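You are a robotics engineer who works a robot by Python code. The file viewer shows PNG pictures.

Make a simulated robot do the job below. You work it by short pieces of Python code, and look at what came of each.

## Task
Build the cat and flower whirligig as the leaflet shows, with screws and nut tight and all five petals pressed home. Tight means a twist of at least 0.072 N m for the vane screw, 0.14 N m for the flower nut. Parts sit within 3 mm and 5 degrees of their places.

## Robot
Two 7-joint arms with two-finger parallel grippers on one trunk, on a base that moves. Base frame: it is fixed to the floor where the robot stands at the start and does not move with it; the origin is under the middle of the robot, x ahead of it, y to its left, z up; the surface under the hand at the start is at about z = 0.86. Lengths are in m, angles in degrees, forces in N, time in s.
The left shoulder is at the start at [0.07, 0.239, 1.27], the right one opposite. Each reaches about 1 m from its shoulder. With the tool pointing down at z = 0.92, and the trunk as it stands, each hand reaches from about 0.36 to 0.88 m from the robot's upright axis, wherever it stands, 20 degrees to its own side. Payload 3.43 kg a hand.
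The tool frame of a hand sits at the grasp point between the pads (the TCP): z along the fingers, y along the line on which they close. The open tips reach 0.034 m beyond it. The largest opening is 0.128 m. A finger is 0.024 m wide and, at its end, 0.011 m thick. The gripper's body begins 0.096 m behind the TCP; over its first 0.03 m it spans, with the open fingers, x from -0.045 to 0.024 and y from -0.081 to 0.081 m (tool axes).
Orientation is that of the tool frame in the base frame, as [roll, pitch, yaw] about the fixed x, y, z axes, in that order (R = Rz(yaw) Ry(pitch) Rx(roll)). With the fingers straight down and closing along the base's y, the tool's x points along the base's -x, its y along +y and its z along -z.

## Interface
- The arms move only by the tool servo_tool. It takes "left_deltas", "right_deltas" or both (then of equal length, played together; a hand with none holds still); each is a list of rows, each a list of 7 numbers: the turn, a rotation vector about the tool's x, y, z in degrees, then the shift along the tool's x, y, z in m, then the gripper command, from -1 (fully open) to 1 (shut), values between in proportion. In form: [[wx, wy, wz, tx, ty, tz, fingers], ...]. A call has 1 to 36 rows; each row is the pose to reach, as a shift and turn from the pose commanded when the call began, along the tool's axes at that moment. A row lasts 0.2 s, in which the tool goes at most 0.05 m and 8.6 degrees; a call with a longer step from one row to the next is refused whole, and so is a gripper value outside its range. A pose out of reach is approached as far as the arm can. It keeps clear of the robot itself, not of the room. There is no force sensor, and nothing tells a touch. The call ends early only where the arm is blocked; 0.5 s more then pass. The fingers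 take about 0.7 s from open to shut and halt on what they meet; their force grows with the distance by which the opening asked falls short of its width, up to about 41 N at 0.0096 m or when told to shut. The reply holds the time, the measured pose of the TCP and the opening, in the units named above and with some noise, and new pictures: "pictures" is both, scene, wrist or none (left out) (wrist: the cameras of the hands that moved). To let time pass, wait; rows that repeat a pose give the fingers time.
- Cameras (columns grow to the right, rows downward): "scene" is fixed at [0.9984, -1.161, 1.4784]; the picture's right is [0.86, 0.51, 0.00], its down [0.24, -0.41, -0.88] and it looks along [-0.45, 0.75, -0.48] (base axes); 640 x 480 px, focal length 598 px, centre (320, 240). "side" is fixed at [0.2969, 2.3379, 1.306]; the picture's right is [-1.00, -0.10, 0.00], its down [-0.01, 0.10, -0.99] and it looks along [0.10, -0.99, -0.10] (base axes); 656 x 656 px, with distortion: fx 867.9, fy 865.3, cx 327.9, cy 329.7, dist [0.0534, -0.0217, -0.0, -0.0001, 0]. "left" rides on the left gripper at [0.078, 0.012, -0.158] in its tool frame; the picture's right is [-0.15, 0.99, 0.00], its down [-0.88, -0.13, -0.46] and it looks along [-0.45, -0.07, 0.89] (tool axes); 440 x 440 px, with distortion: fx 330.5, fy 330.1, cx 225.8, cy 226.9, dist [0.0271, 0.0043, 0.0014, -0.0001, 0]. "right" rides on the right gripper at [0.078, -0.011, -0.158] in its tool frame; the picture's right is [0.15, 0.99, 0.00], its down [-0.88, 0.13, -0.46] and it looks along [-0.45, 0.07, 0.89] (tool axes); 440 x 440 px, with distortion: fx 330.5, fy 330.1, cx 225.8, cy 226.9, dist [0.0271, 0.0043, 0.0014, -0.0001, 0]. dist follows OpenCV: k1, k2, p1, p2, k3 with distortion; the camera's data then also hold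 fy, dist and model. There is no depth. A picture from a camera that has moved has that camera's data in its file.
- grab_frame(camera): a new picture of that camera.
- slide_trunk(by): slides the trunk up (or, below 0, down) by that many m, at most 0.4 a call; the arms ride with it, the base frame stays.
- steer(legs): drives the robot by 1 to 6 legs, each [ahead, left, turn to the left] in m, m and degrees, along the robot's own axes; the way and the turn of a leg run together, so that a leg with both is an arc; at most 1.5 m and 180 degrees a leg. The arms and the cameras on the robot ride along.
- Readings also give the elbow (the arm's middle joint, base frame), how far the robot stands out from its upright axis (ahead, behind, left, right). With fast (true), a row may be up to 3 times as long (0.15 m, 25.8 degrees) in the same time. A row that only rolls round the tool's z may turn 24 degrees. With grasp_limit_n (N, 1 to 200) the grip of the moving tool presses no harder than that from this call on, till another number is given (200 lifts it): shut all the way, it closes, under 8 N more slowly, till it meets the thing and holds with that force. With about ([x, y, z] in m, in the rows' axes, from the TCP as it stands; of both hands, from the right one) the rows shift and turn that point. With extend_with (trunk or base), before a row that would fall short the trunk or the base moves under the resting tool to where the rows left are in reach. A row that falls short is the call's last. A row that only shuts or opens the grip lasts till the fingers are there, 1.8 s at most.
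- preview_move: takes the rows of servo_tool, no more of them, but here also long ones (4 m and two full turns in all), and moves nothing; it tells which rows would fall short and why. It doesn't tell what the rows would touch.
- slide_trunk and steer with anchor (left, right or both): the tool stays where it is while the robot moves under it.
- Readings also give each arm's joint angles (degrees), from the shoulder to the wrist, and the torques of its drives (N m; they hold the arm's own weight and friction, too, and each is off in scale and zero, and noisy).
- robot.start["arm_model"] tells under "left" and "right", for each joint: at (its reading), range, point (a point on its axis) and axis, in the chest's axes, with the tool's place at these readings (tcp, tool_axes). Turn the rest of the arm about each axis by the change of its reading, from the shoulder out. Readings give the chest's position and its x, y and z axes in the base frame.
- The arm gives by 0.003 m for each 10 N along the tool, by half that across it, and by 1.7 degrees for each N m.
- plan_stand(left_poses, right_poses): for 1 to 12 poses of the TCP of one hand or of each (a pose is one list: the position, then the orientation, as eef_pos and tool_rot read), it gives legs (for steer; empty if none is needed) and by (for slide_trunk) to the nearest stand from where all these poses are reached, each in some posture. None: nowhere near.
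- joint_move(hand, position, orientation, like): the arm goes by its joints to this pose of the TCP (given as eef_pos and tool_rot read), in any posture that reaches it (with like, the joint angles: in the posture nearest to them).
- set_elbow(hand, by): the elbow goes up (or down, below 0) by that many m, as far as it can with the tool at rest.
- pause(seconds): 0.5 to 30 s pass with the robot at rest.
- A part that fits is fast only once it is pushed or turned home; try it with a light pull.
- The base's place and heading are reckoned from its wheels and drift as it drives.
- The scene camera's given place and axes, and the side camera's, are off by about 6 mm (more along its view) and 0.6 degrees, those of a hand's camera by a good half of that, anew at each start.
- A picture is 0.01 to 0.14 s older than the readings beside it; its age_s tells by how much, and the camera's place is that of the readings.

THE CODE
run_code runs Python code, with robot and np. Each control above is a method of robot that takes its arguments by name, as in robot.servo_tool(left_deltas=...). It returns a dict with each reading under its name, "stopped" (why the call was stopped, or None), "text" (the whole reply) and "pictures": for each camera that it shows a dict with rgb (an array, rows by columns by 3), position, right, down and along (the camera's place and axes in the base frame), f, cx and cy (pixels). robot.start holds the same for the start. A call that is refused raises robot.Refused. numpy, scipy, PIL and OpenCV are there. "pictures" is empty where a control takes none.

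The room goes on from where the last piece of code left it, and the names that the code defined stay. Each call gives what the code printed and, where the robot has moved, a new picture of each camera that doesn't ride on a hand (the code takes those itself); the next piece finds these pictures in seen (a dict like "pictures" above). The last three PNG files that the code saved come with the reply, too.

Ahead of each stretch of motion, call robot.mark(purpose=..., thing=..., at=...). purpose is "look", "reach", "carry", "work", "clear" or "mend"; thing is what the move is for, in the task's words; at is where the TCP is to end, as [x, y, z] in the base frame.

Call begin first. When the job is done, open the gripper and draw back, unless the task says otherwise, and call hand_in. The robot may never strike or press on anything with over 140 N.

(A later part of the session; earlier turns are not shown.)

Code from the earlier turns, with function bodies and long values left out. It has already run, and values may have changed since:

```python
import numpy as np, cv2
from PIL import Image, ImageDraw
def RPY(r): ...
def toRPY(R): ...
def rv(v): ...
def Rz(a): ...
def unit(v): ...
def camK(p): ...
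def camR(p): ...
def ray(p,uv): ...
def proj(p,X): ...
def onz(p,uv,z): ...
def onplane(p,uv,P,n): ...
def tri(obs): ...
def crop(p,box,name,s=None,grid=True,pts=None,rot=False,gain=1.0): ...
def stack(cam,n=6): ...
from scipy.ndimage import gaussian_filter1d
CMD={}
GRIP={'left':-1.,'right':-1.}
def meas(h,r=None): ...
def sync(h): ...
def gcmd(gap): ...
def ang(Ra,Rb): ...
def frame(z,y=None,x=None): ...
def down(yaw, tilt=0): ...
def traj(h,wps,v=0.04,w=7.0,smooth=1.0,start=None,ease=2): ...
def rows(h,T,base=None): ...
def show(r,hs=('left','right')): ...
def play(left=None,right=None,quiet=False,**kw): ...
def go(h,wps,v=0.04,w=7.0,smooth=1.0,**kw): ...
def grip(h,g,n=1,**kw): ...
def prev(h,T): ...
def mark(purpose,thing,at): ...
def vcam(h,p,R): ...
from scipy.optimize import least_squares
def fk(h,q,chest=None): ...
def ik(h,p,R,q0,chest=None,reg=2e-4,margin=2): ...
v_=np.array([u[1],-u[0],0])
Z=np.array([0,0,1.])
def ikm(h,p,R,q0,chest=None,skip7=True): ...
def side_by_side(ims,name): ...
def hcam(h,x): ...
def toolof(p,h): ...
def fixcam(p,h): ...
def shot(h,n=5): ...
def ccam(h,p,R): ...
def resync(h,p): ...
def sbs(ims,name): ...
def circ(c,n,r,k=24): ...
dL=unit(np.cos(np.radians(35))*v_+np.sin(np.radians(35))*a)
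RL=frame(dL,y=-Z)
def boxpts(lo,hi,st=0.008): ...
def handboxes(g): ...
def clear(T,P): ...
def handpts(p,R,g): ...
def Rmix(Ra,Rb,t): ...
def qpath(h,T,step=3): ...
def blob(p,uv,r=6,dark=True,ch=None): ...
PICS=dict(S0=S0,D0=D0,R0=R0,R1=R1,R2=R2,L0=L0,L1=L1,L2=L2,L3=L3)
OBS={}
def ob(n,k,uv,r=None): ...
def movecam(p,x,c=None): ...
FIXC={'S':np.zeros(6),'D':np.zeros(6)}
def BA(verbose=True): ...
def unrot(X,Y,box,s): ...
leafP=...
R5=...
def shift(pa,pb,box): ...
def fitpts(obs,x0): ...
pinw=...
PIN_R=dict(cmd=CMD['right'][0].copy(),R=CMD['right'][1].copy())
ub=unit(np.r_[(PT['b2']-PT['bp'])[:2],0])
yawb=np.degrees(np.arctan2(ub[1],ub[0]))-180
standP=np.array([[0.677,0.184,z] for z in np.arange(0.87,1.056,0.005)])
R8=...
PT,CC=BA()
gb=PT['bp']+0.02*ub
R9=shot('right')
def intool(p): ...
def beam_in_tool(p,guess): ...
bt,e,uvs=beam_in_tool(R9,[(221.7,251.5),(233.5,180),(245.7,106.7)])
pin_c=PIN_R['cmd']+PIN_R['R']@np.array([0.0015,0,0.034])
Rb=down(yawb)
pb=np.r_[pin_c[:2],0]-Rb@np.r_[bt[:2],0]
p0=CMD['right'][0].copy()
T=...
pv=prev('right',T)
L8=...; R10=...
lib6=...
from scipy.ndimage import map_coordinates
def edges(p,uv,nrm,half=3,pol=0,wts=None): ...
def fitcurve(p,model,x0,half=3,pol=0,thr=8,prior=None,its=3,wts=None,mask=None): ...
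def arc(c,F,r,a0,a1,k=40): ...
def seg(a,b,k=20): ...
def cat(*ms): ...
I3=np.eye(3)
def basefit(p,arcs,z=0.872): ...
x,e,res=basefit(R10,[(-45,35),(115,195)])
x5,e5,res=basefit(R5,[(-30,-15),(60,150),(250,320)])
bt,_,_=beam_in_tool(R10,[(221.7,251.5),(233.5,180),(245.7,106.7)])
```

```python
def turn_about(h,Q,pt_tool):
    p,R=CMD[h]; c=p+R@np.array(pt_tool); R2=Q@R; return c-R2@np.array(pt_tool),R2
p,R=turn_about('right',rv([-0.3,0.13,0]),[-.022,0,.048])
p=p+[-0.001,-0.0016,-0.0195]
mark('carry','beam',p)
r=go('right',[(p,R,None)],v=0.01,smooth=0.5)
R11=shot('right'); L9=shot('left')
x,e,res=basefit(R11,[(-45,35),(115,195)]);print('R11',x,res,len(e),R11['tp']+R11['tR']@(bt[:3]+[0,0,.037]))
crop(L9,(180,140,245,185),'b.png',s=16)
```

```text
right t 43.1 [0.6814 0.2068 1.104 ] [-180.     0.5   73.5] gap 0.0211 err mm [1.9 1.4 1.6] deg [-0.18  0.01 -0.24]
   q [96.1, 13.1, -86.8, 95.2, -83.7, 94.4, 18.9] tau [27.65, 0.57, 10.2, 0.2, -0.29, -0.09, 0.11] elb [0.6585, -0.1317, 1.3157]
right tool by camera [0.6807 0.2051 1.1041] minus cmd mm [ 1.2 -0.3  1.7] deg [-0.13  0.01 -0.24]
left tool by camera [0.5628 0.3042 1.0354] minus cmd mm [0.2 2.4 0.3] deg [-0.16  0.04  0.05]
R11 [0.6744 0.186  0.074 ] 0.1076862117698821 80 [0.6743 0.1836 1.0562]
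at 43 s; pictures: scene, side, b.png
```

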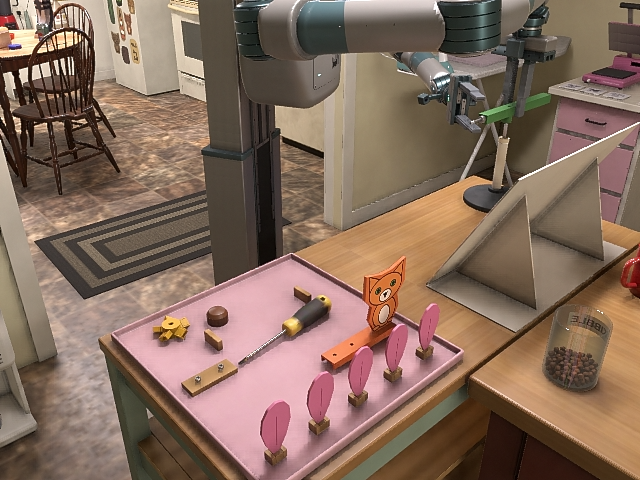

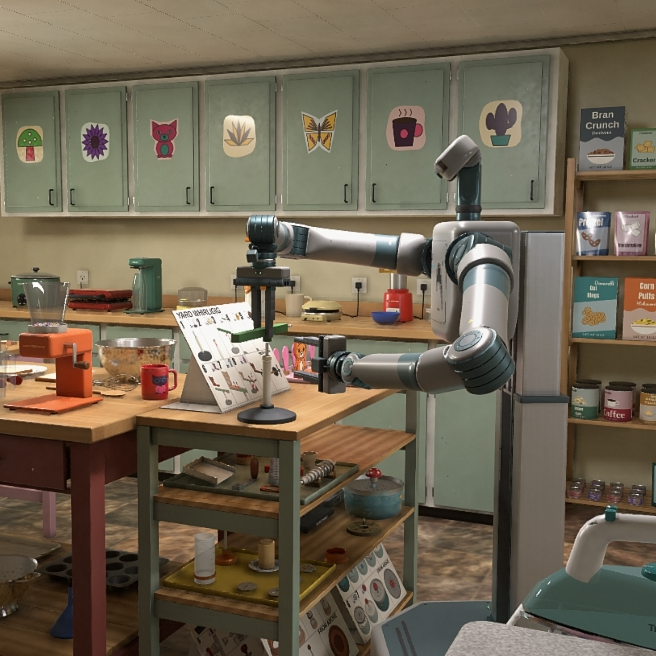

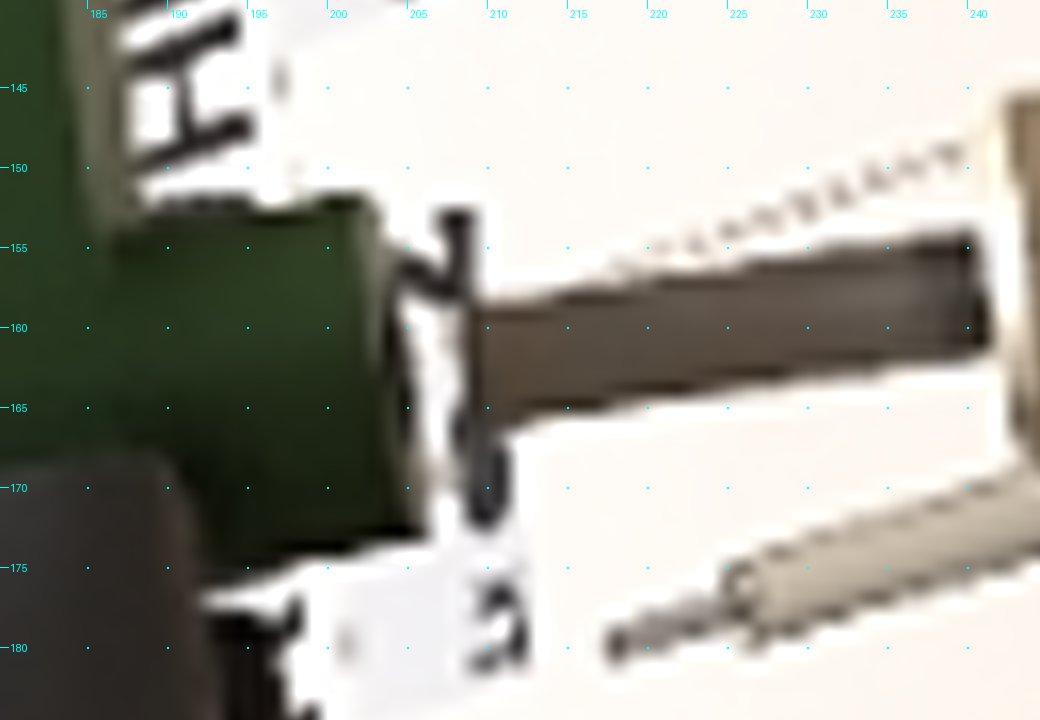

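```python
p=CMD['right'][0]+[-0.0002,0.0007,0]
mark('carry','beam',p+[0,0,-0.0355])
r=go('right',[(p+[0,0,-0.002],None,None),(p+[0,0,-0.0355],None,None)],v=0.005,smooth=0.5)
R12=shot('right'); L10=shot('left')
x,e,res=basefit(R12,[(-45,35),(115,195)]);print('R12',x,res,len(e),R12['tp']+R12['tR']@(bt[:3]+[0,0,.037]))
print(beam_in_tool(R12,[(221.7,251.5),(233.5,180),(245.7,106.7)])[0])
crop(L10,(160,10,300,210),'b.png',s=6)
```

```text
right t 45.3 [0.6815 0.2078 1.0682] [179.9   0.5  73.5] gap 0.0211 err mm [2.2 1.7 1.3] deg [-0.21 -0.09 -0.24]
   q [93.4, 13.2, -88.5, 95.9, -86.7, 92.3, 19.2] tau [26.56, -1.41, 9.53, 0.9, 0.36, -0.12, 0.03] elb [0.662, -0.1324, 1.2956]
right tool by camera [0.6812 0.2056 1.0686] minus cmd mm [ 1.8 -0.5  1.8] deg [-0.17 -0.09 -0.19]
left tool by camera [0.563  0.3041 1.0353] minus cmd mm [0.4 2.3 0.3] deg [-0.16  0.05  0.05]
R12 [0.6748 0.1858 0.0738] 0.10110072922492444 80 [0.6749 0.184  1.0207]
[-0.0217 -0.0001  0.0087  0.0486 -0.2722]
at 45 s; pictures: scene, side, b.png
```

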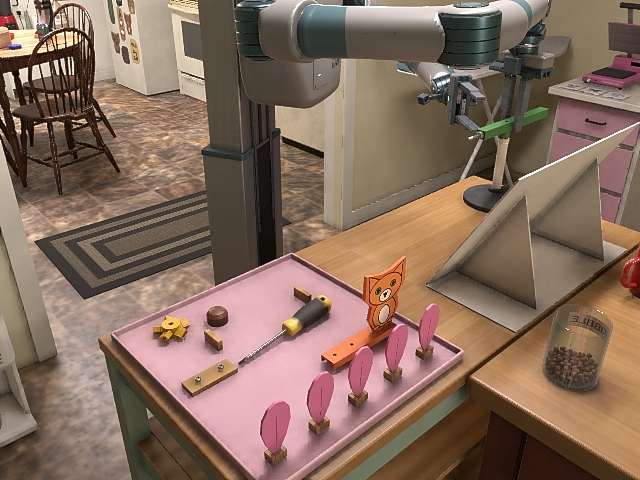

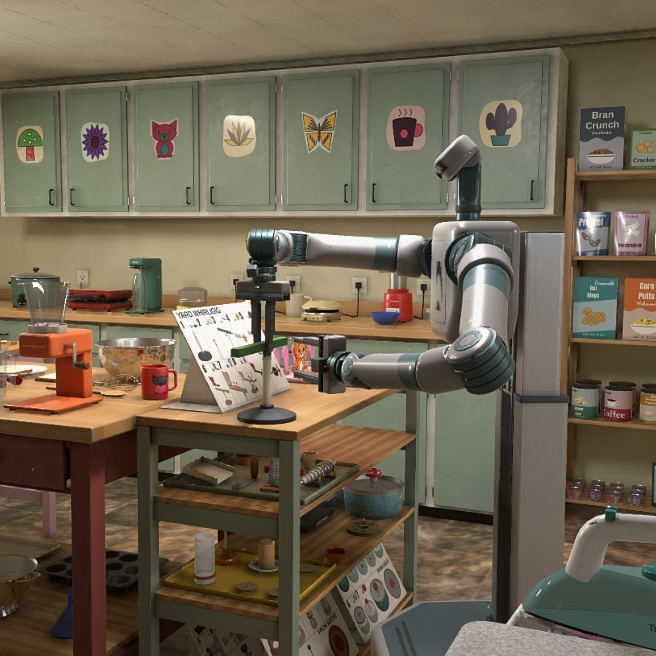

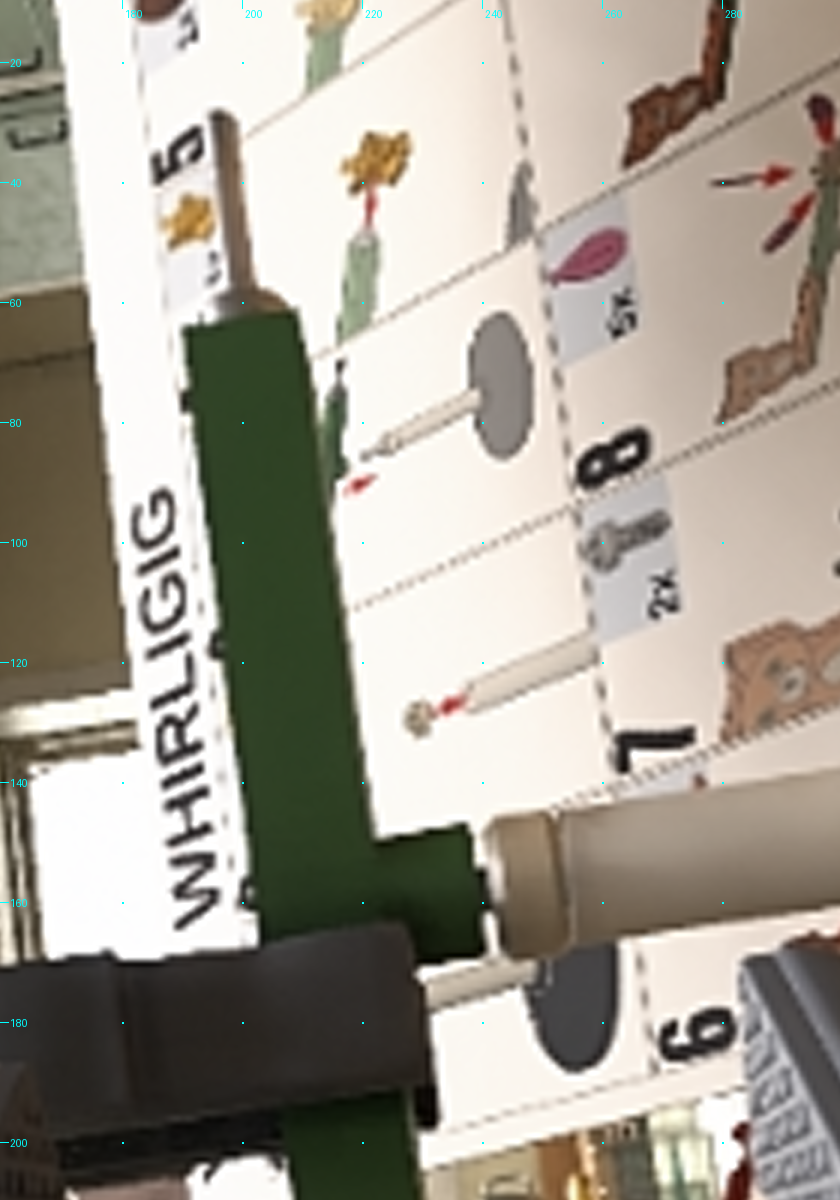

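```python
PIV=np.array([0.676,0.184,1.05]); a=-ub
for uv in [(190.5,64),(209,61.3),(202.7,165),(221.8,150)]: print(onplane(L10,uv,PIV-0.0112*v_,v_))
print('axle tip',onplane(L10,(196,28),PIV,v_)-PIV)
hold=PIV+0.055*a-0.012*dL; hold[2]=1.049
offL=L10['tp']-CMD['left'][0]; offL[:2]*=0.5; print(offL)
TL=traj('left',[(hold-0.10*dL-offL,RL,gcmd(0.055)),(hold-offL,RL,gcmd(0.045),0.7)],v=0.028,smooth=0.8)
standP=np.vstack([circ([0.676,0.184,z],Z,0.0115,10) for z in np.arange(0.89,1.04,0.005)])
print(len(TL),clear(TL,standP),clear(TL,handpts(*CMD['right'],gcmd(0.04))))
pv=prev('left',TL)
TR=traj('right',[(CMD['right'][0]+[0,0,-0.0018],None,None)],smooth=0.3)
if 'every row' in pv['text']:
    mark('reach','beam',hold)
    r=play(left=TL,right=TR); L11=shot('left'); R13=shot('right')
    sbs([crop(L11,(130,0,340,330),None,s=3),crop(R13,(100,100,340,330),None,s=4)],'a.png')
```

```text
[0.6369 0.0926 1.0599]
[0.637  0.0929 1.0414]
[0.6668 0.1923 1.0594]
[0.6634 0.1809 1.0397]
axle tip [-0.0416 -0.139   0.0011]
[0.0002 0.0011 0.0003]
11 (np.float64(0.0206), 10, 'f1b') (np.float64(0.0134), 6, 'f2b')
every row is in reach
left t 48.9 [0.6532 0.1415 1.0501] [ -89.9    0.2 -141.6] gap 0.0459 err mm [0.2 2.  1.4] deg [ 0.05 -0.22  0.08]
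   q [27.3, 33.2, -50.3, 125.7, -143.7, 21.6, -81.7] tau [19.36, 3.64, 8.91, 6.31, 0.01, -0.98, 0.34] elb [0.2994, 0.5749, 0.9513]
right t 48.9 [0.6798 0.2063 1.0682] [179.9   0.4  73.6] gap 0.0211 err mm [0.5 0.2 3.1] deg [-0.11 -0.11 -0.14]
   q [93.2, 13.1, -88.7, 96.0, -86.9, 92.1, 19.3] tau [26.41, -0.37, 9.93, 1.28, 0.46, -0.07, 0.15] elb [0.6619, -0.13, 1.2926]
left tool by camera [0.653  0.1399 1.0499] minus cmd mm [0.  0.4 1.2] deg [-0.09 -0.1  -0.12]
right tool by camera [0.6815 0.2067 1.0668] minus cmd mm [2.2 0.6 1.7] deg [-0.04 -0.16 -0.07]
at 49 s; pictures: scene, side, a.png
```

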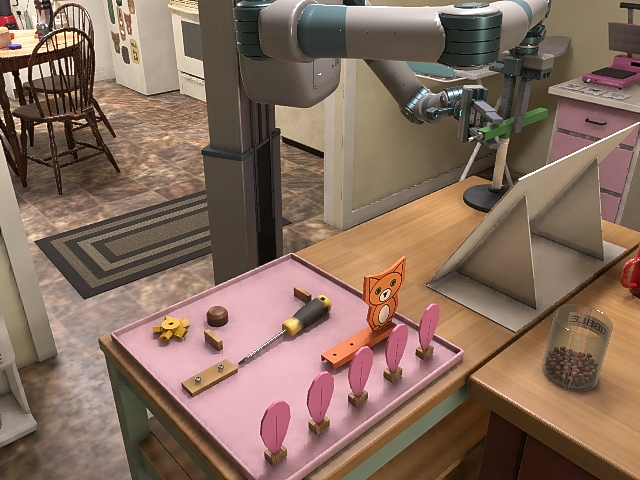

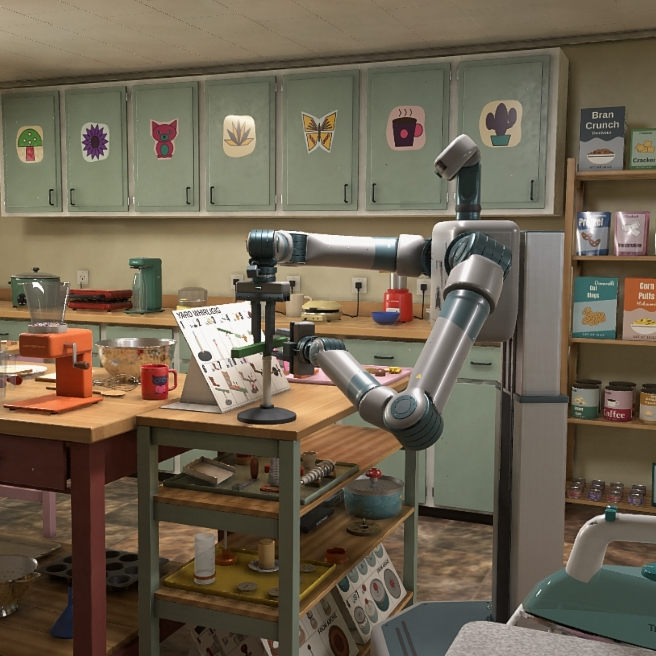

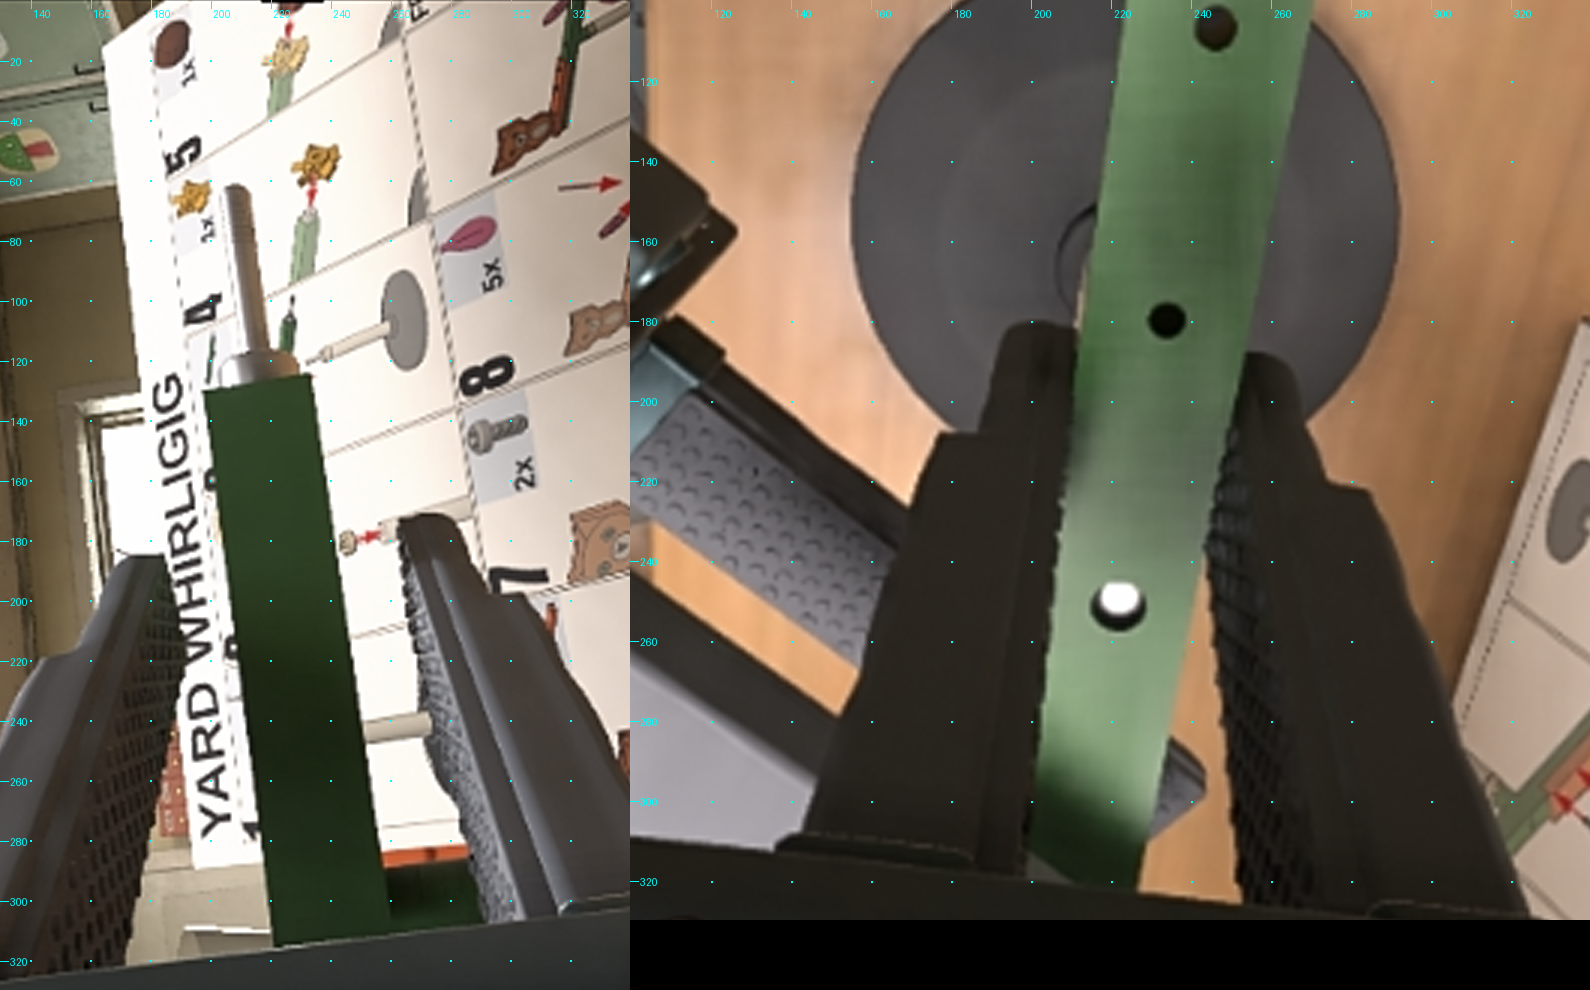

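```python
mark('clear','beam',CMD['right'][0])
r=grip('right',gcmd(0.036))
L12=shot('left')
def beamside(p,s0=0.035,s1=0.09):
    P0=PIV-0.0112*v_
    m=lambda x:cat(seg(P0+a*s0+Z*(x[0]+x[1]/2+x[2]*(s0-.055)),P0+a*s1+Z*(x[0]+x[1]/2+x[2]*(s1-.055)),30),seg(P0+a*s0+Z*(x[0]-x[1]/2+x[2]*(s0-.055)),P0+a*s1+Z*(x[0]-x[1]/2+x[2]*(s1-.055)),30))
    x,e,res=fitcurve(p,m,[0,0.019,0],half=4); c=PIV+a*0.055+Z*x[0]
    print(x,res,'centre in tool',p['tR'].T@(c-p['tp']),'pitch',np.degrees(x[2])); return x,e
x,e=beamside(L11);x,e=beamside(L12)
crop(L12,(150,40,310,320),'a.png',s=4,pts=e)
```

```text
right t 49.6 [0.6809 0.2065 1.0652] [179.9   0.5  73.6] gap 0.0362 err mm [1.6 0.4 0.1] deg [-0.21 -0.09 -0.14]
   q [93.1, 13.1, -88.7, 96.0, -86.9, 92.1, 19.3] tau [26.9, -0.72, 10.22, 0.32, -0.29, 0.07, 0.04] elb [0.6611, -0.1297, 1.2918]
left tool by camera [0.6527 0.1394 1.05  ] minus cmd mm [-0.3 -0.1  1.3] deg [-0.1  -0.1  -0.12]
[-0.001   0.0195  0.0099] 0.10947539441124957 centre in tool [-0.0006  0.0009  0.0115] pitch 0.5693520106503457
[-0.0018  0.0195 -0.0009] 0.10346267481736965 centre in tool [-0.0011  0.0018  0.0113] pitch -0.05042041006874393
at 50 s; pictures: scene, side, a.png
```

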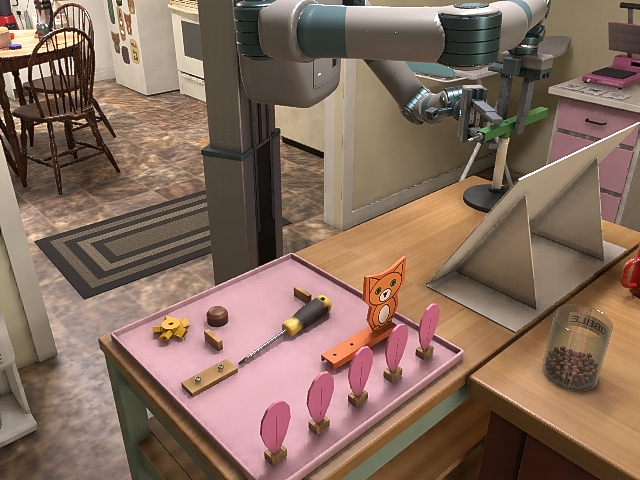

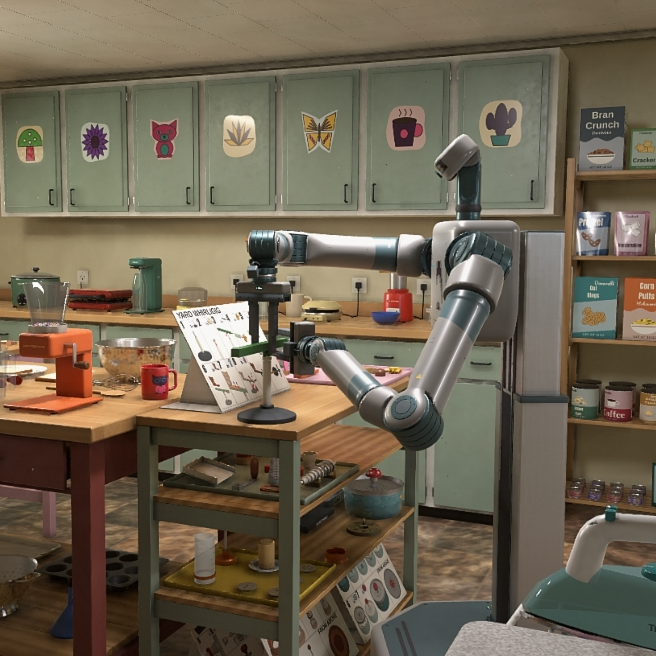

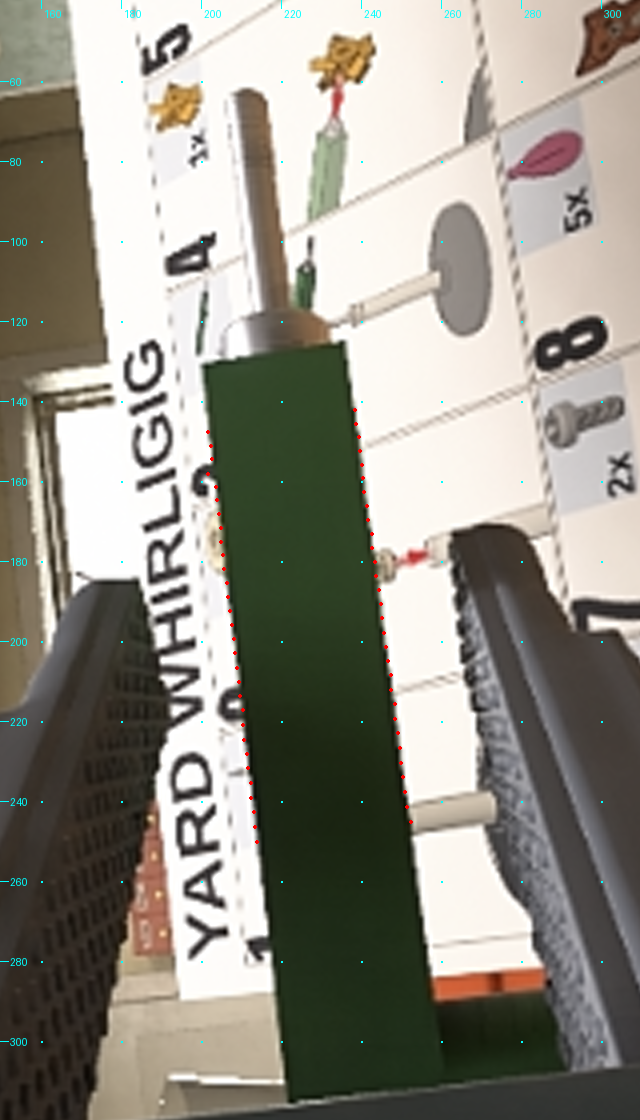

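```python
mark('reach','beam',CMD['left'][0]+[0,0,-0.002])
pL=CMD['left'][0]+[0,0,-0.002]
r=play(left=[(pL,RL,gcmd(0.034)),(pL,RL,gcmd(0.03))],quiet=True)
r=grip('left',1,grasp_limit_n=30)
L13=shot('left'); x,e=beamside(L13); R14=shot('right')
p0=CMD['right'][0].copy(); ph=np.r_[PT['hub'][:2],0.985]
T=traj('right',[(p0+[0,0,0.125],None,None,0.8),(np.array([0.58,-0.10,1.18]),None,None),(ph+[0.02,0.06,0.06],down(yawb),gcmd(0.085)),(ph,down(yawb),None,0.8)],v=0.043,smooth=1.2)
print(len(T),clear(T,leafP),clear(T,handpts(*CMD['left'],gcmd(0.02))))
pv=prev('right',T)
if 'every row' in pv['text']:
    mark('reach','hub',ph)
    r=play(right=T); R15=shot('right'); L14=shot('left'); x,e=beamside(L14); S3=stack('scene')
    crop(R15,(100,60,380,300),'a.png',s=5)
    crop(S3,(140,295,240,355),'b.png',s=12)
```

```text
left t 51.4 [0.6524 0.1409 1.0481] [ -89.8   -0.1 -141.8] gap 0.0194 err mm [-0.6  1.4  1.4] deg [-0.22 -0.05 -0.12]
   q [27.2, 33.2, -50.5, 125.6, -143.5, 21.3, -81.8] tau [18.86, 3.11, 8.11, 6.92, 0.16, -1.13, 0.41] elb [0.2987, 0.574, 0.9476]
left tool by camera [0.6506 0.1412 1.0489] minus cmd mm [-2.4  1.7  2.1] deg [-0.29  0.11 -0.17]
[-0.0005  0.0199 -0.0104] 0.2924079097131985 centre in tool [-0.0017 -0.0006  0.0141] pitch -0.5970750909485435
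right tool by camera [0.6804 0.206  1.0662] minus cmd mm [ 1.1 -0.   1.2] deg [-0.21  0.04 -0.1 ]
30 (np.float64(0.1702), 0, 'f1') (np.float64(0.0146), 0, 'f2b')
every row is in reach
right t 58.9 [ 0.3762 -0.6127  0.9857] [-180.    -0.3   73.8] gap 0.0846 err mm [1.2 0.3 0.7] deg [ 0.29 -0.08  0.06]
   q [97.1, 130.1, -98.4, 110.4, -95.1, 88.7, -83.2] tau [-7.73, -2.59, 10.22, 1.67, -0.22, -0.14, 0.08] elb [0.0488, -0.5273, 1.2339]
right tool by camera [ 0.3757 -0.6127  0.985 ] minus cmd mm [ 0.7  0.3 -0. ] deg [ 0.31 -0.11  0.03]
left tool by camera [0.6527 0.1398 1.0486] minus cmd mm [-0.2  0.3  1.8] deg [-0.03  0.1  -0.04]
[-0.001   0.0196 -0.0143] 0.25906434917783455 centre in tool [-0.0009 -0.0004  0.0116] pitch -0.8203380328783689
at 59 s; pictures: scene, side, a.png, b.png
```

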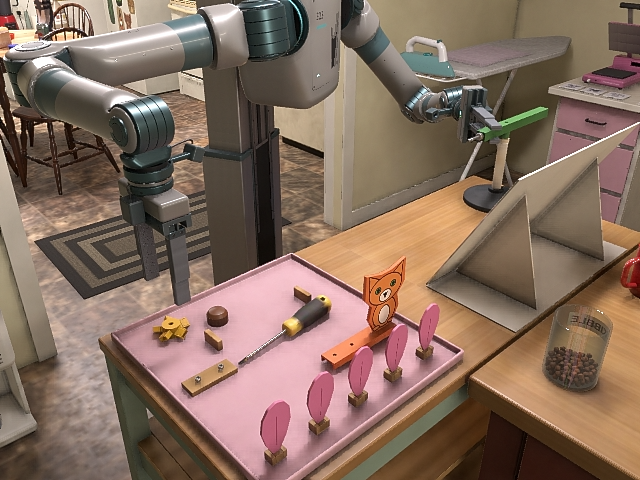

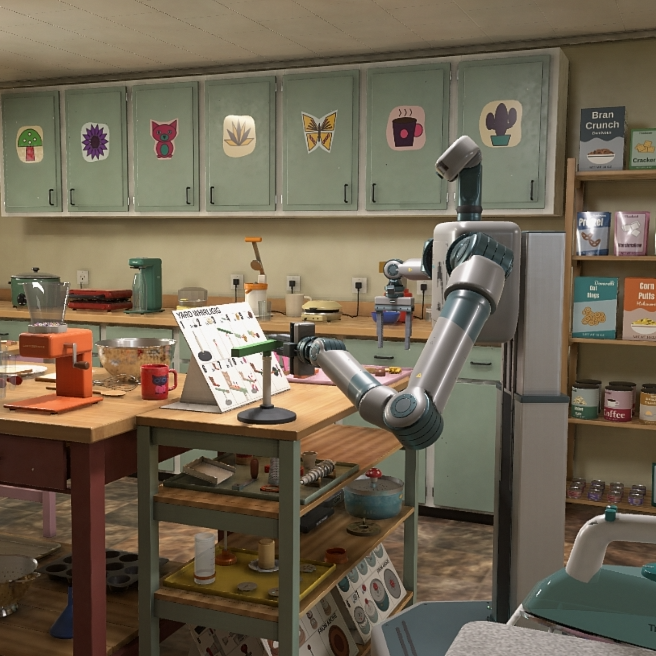

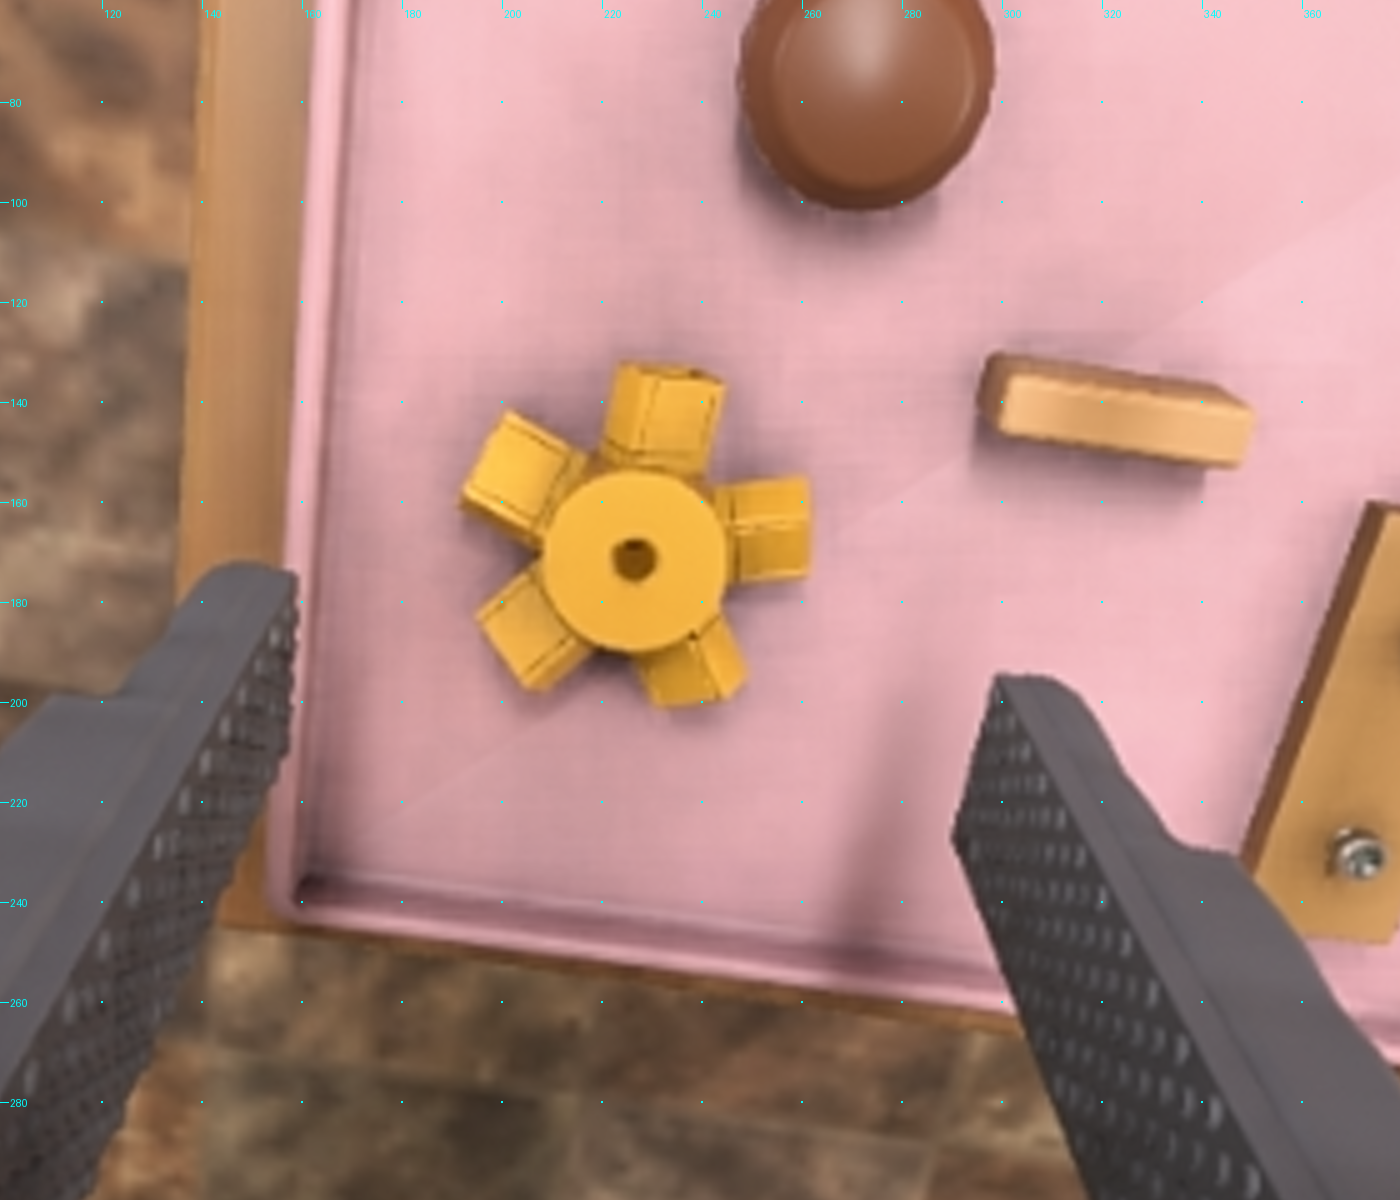

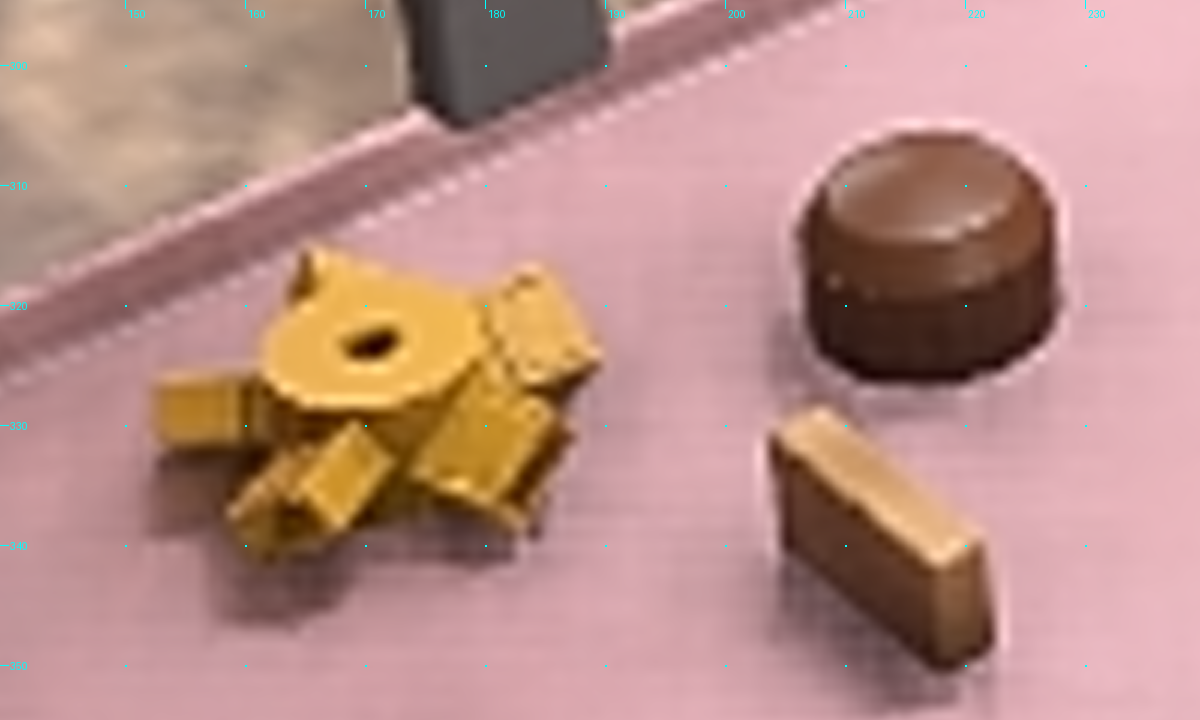

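```python
lib7=r'''
def boxcorners(c,F,h):
    s=np.array([[i,j,k] for i in(-1,1) for j in(-1,1) for k in(-1,1)]); return c+(s*np.array(h))@F.T
def lugframe(F,th,ph):
    # F: columns e1,e2,axis ; returns radial, width, thickness directions
    e=np.cos(np.radians(th))*F[:,0]+np.sin(np.radians(th))*F[:,1]; t=np.cross(F[:,2],e)
    w=np.cos(np.radians(ph))*t+np.sin(np.radians(ph))*F[:,2]; return np.stack([e,w,np.cross(e,w)],1)
def hubsolids(c,F,th,g):
    S=[np.vstack([circ(c+F[:,2]*g['H']/2,F[:,2],g['rb'],40),circ(c-F[:,2]*g['H']/2,F[:,2],g['rb'],40)])]
    for k in range(5):
        L=lugframe(F,th+72*k,g['ph']); S.append(boxcorners(c+L[:,0]*(g['r1']+.010)/2,L,[(g['r1']-.010)/2,g['W']/2,g['T']/2]))
    return S
def sil(p,solids,box,ss=8,blur=0.7):
    x0,y0,x1,y1=box; m=np.zeros(((y1-y0)*ss,(x1-x0)*ss),np.uint8)
    for S in solids:
        uv=(proj(p,S)-[x0,y0]+.5)*ss-.5; cv2.fillConvexPoly(m,np.round(cv2.convexHull(uv.astype(np.float32))*16).astype(np.int32),255,cv2.LINE_AA,4)
    m=cv2.resize(m.astype(np.float32)/255,(x1-x0,y1-y0),interpolation=cv2.INTER_AREA)
    return cv2.GaussianBlur(m,(0,0),blur)
def wire(I,p,box,s,lines,col=(255,0,0)):
    D=ImageDraw.Draw(I)
    for ln in lines:
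        uv=(proj(p,ln)-box[:2])*s+(s-1)/2; D.line([tuple(q) for q in uv],fill=col,width=1)
    return I
def hubwire(c,F,th,g):
    ls=[circ(c+F[:,2]*g['H']/2,F[:,2],g['rb'],40)[list(range(40))+[0]]]
    for k in range(5):
        L=lugframe(F,th+72*k,g['ph']); B=boxcorners(c+L[:,0]*(g['r1']+.015)/2,L,[(g['r1']-.015)/2,g['W']/2,g['T']/2])
        ls.append(B[[4,5,7,6,4]]); ls+=[B[[i,i+4]] for i in range(4)]
    return ls
def yellow(p,box):
    x0,y0,x1,y1=box; im=p['rgb'][y0:y1,x0:x1].astype(float); return (im[...,1]-im[...,2])/(im.sum(2)/3+10)
'''
open('lib7.py','w').write(lib7); exec(lib7)
PICS['R15']=R15; ob('hub','R15',(226.4,171.5),7)
PT,CC=BA(); print(PT['hub'])
views=[(CC['R15'],(180,120,275,212)),(CC['R0'],(100,88,158,146)),(movecam(S3,FIXC['S']),(146,310,196,348))]
masks=[]
for p,b in views:
    y=yellow(p,b); masks.append(np.clip((y+0.03)/0.45,0,1))
def unpack(x): return dict(H=x[0]/1e3,rb=x[1]/1e3,r1=x[2]/1e3,W=x[3]/1e3,T=x[4]/1e3,ph=x[5])
def f(x):
    g=unpack(x); c=PT['hub']-Z*g['H']/2+np.r_[x[7:9]/1e3,0]
    return np.concatenate([(sil(p,hubsolids(c,I3,x[6],g),b)-m).ravel() for (p,b),m in zip(views,masks)])
e=onz(CC['R15'],(233,134),0.875)-PT['hub']; th0=np.degrees(np.arctan2(e[1],e[0])); print(th0)
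for ph in (35,-35):
    x0=np.array([19,14.7,29.5,16,8,ph,th0,0,0.])
    s=least_squares(lambda d:f(x0+d-10),np.ones(9)*10,diff_step=0.02,max_nfev=20); x=x0+s.x-10; print(x,s.cost)
    if ph==35 or s.cost<best[0]: best=(s.cost,x)
x=best[1]; HG=unpack(x); hubth=x[6]; hubc=PT['hub']-Z*HG['H']/2+np.r_[x[7:9]/1e3,0]
sbs([wire(crop(p,b,None,s=s_,grid=False),p,np.array(b),s_,hubwire(hubc,I3,hubth,HG)) for (p,b),s_ in zip([views[0],views[2]],(9,16))],'a.png')
```

```text
hub R15 [226.49 171.47] 8.3
  res be R1 [-0.88 -0.35]
right [-0.3199 -1.6833  2.0069  0.0464  0.3202 -0.1909] 
left [-4.6065 -1.2802  4.3349 -0.1717  0.2422  0.1222] 
S [-7.287  -2.239  -9.1724 -0.0761 -0.0887  0.1454] 
D [ 0.4989 -0.1754  0.6409 -0.2156 -0.2377  0.0643] 
odo [ 0.0184  1.6322 -0.1599  0.9487]
[ 0.3756 -0.6127  0.8855]
71.62874751844625
[19.9049 16.0258 28.7796 15.9947  9.3845 35.6896 70.2151 -0.1763 -0.4879] 25.790202772205163
[ 19.9262  16.0312  28.7483   9.6711  15.9927 -49.4683  70.1734  -0.1726  -0.4806] 25.790733525172776
at 59 s; pictures: a.png
```

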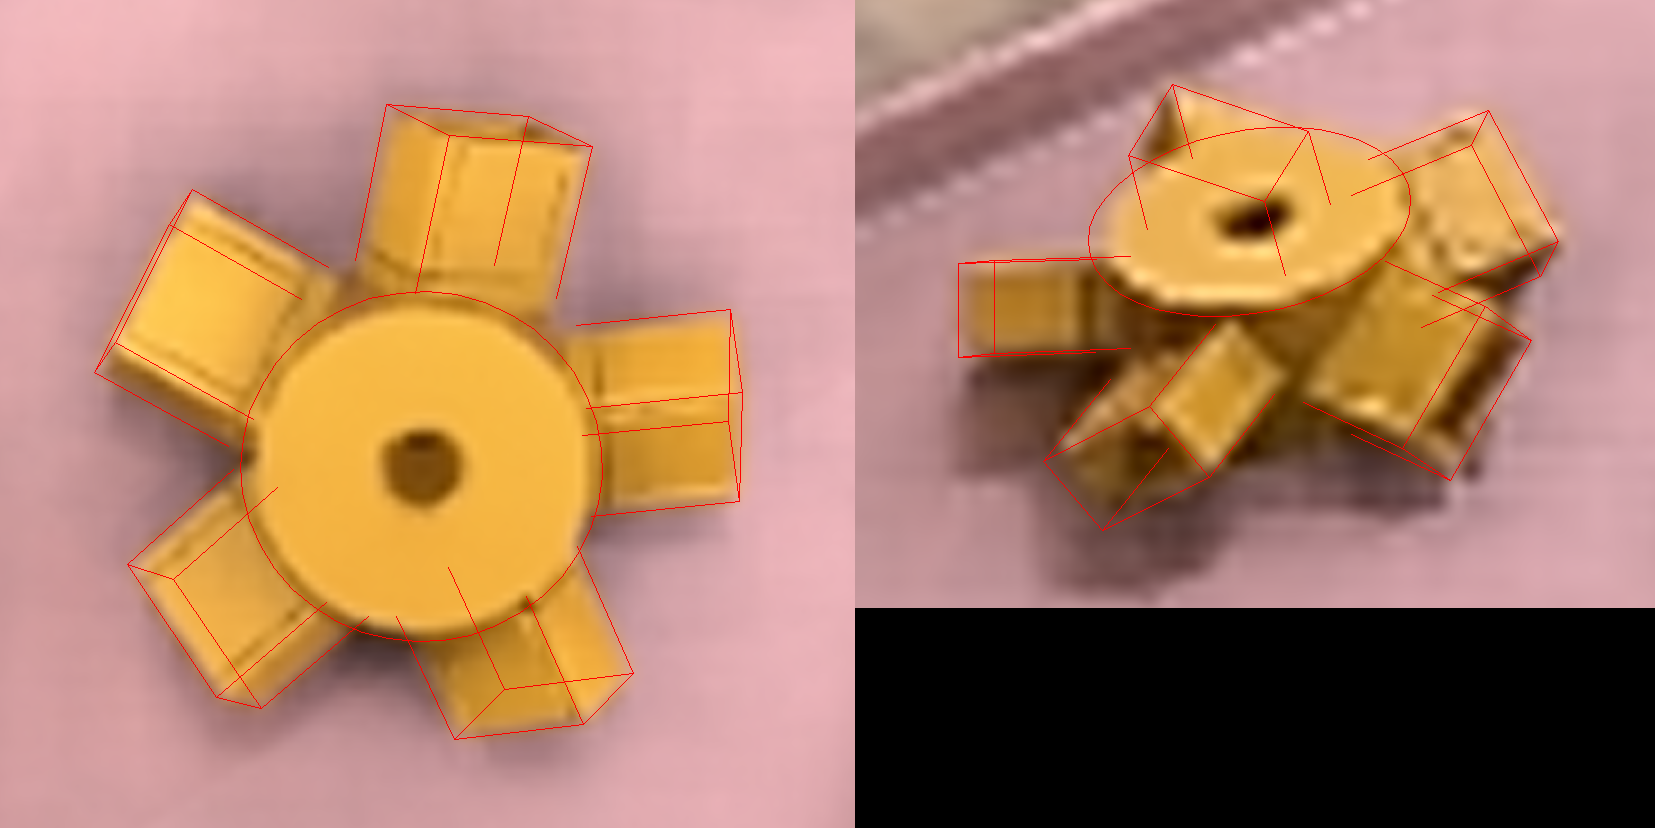

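```python
HG=dict(H=0.020,rb=0.015,r1=0.028,W=0.0145,T=0.0083,ph=37.)
R15=fixcam(R15,'right')
hubtop=onz(R15,OBS['hub']['R15'],0.8852); print(hubtop)
rim=np.array([onz(R15,uv,0.866) for uv in [(167,120),(165.5,160),(163.5,200)]]+[onz(R15,uv,0.876) for uv in [(165,120),(162.5,160),(160.5,200)]])
print((rim-hubtop)@v_, 'block',onz(R15,(297,143),0.866)-hubtop)
yawh=hubth+288-360-90; print(yawh)
e_=np.array([np.cos(np.radians(yawh+90)),np.sin(np.radians(yawh+90)),0])
ph=np.r_[hubtop[:2],0.9025]+0.0002*e_-[0.0005,0.0003,0]
mark('reach','hub',ph)
r=go('right',[(ph+[0,0,0.035],down(yawh),gcmd(0.067)),(ph,None,None,0.6)],v=0.025,smooth=0.6)
R16=shot('right')
b=np.array([150,130,310,280]); hc=hubtop-Z*0.01
wire(crop(R16,b,None,s=7),R16,b,7,hubwire(hc,I3,hubth,HG)).save('a.png')
```

```text
[ 0.3755 -0.6131  0.8852]
[-0.0526 -0.0514 -0.0505 -0.0527 -0.0524 -0.0517] block [ 0.0602  0.0103 -0.0192]
-91.78485757412193
right t 60.7 [ 0.3748 -0.6127  0.9016] [-179.9   -0.3   88.1] gap 0.0673 err mm [-0.4  0.7 -0.9] deg [ 0.3   0.09 -0.11]
   q [99.8, 129.1, -112.2, 107.6, -100.4, 78.2, -97.2] tau [-6.29, -4.89, 9.2, 1.43, -0.32, -0.03, 0.14] elb [0.0555, -0.5273, 1.2122]
right tool by camera [ 0.3749 -0.6124  0.9012] minus cmd mm [-0.3  1.  -1.3] deg [ 0.17  0.16 -0.1 ]
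at 61 s; pictures: scene, side, a.png
```

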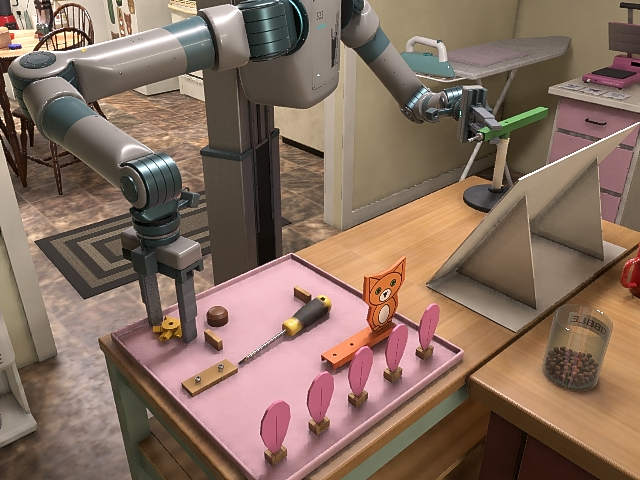

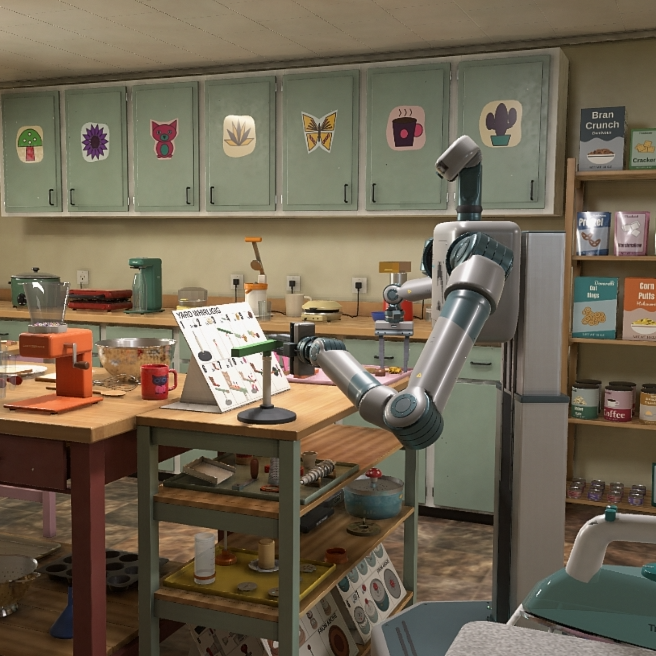

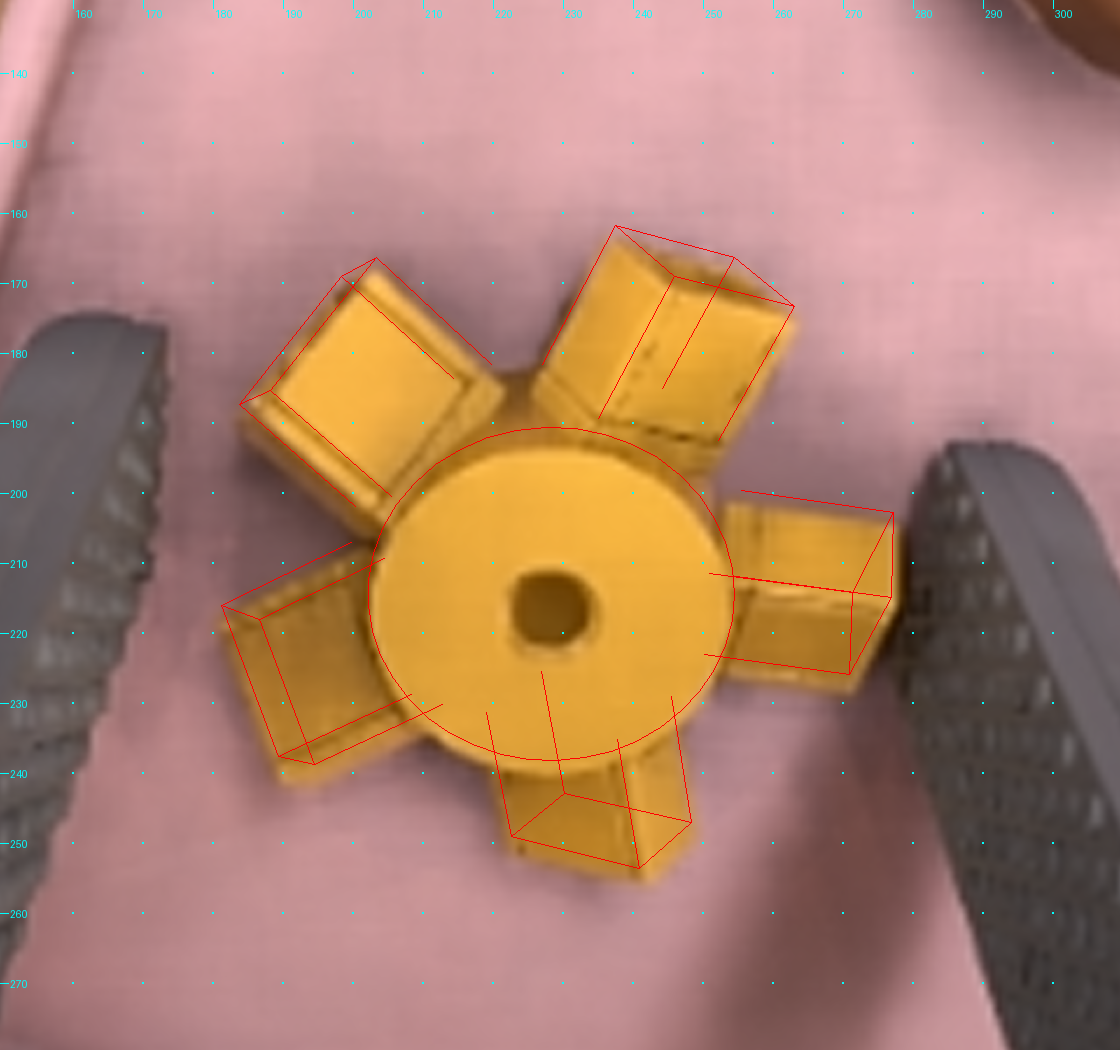

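```python
def circ_in_tool(p,guess,r,arcs=[(0,360)],half=3,fixr=True,wts=None,thr=4,z=None):
    t=intool(p)
    if z is None:
        m=lambda x:cat(*[arc(x[:3],I3,r,a0,a1) for a0,a1 in arcs]); return fitcurve(t,m,guess,half=half,thr=thr,wts=wts)
    m=lambda x:cat(*[arc([x[0],x[1],z],I3,x[2],a0,a1) for a0,a1 in arcs]); return fitcurve(t,m,[guess[0],guess[1],r],half=half,thr=thr,wts=wts)
c,d=blob(R16,(228.3,216.6),9); ht=onplane(intool(R16),c,[0,0,0.016],[0,0,1]); print(c,d,ht)
p=CMD['right'][0]+CMD['right'][1]@np.array([np.clip(ht[0],-.002,.002),0,0])
r=play(right=[(p,CMD['right'][1],gcmd(0.062))],quiet=True)
r=grip('right',1,grasp_limit_n=15)
R17=shot('right')
c,d=blob(R17,(228.3,215),9); ht=onplane(intool(R17),c,[0,0,0.016],[0,0,1]); print(c,d,ht)
crop(R17,b,'a.png',s=7)
```

```text
[228.2755 216.5524] 11.498471753790234 [-0.0015  0.0008  0.016 ]
right t 62.5 [ 0.3761 -0.614   0.8997] [179.9  -0.1  88. ] gap 0.0573 err mm [ 1.   0.9 -2.8] deg [ 0.1  -0.1  -0.22]
   q [100.8, 129.3, -112.6, 107.2, -100.8, 78.4, -97.8] tau [-7.73, -3.97, 9.37, 1.4, -0.35, 0.05, -0.02] elb [0.0548, -0.5279, 1.2121]
right tool by camera [ 0.3746 -0.615   0.9011] minus cmd mm [-0.5 -0.1 -1.4] deg [ 0.12 -0.05 -0.19]
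[226.7527 213.764 ] 11.859950137770507 [ 0.0001 -0.0004  0.016 ]
at 63 s; pictures: scene, side, a.png
```

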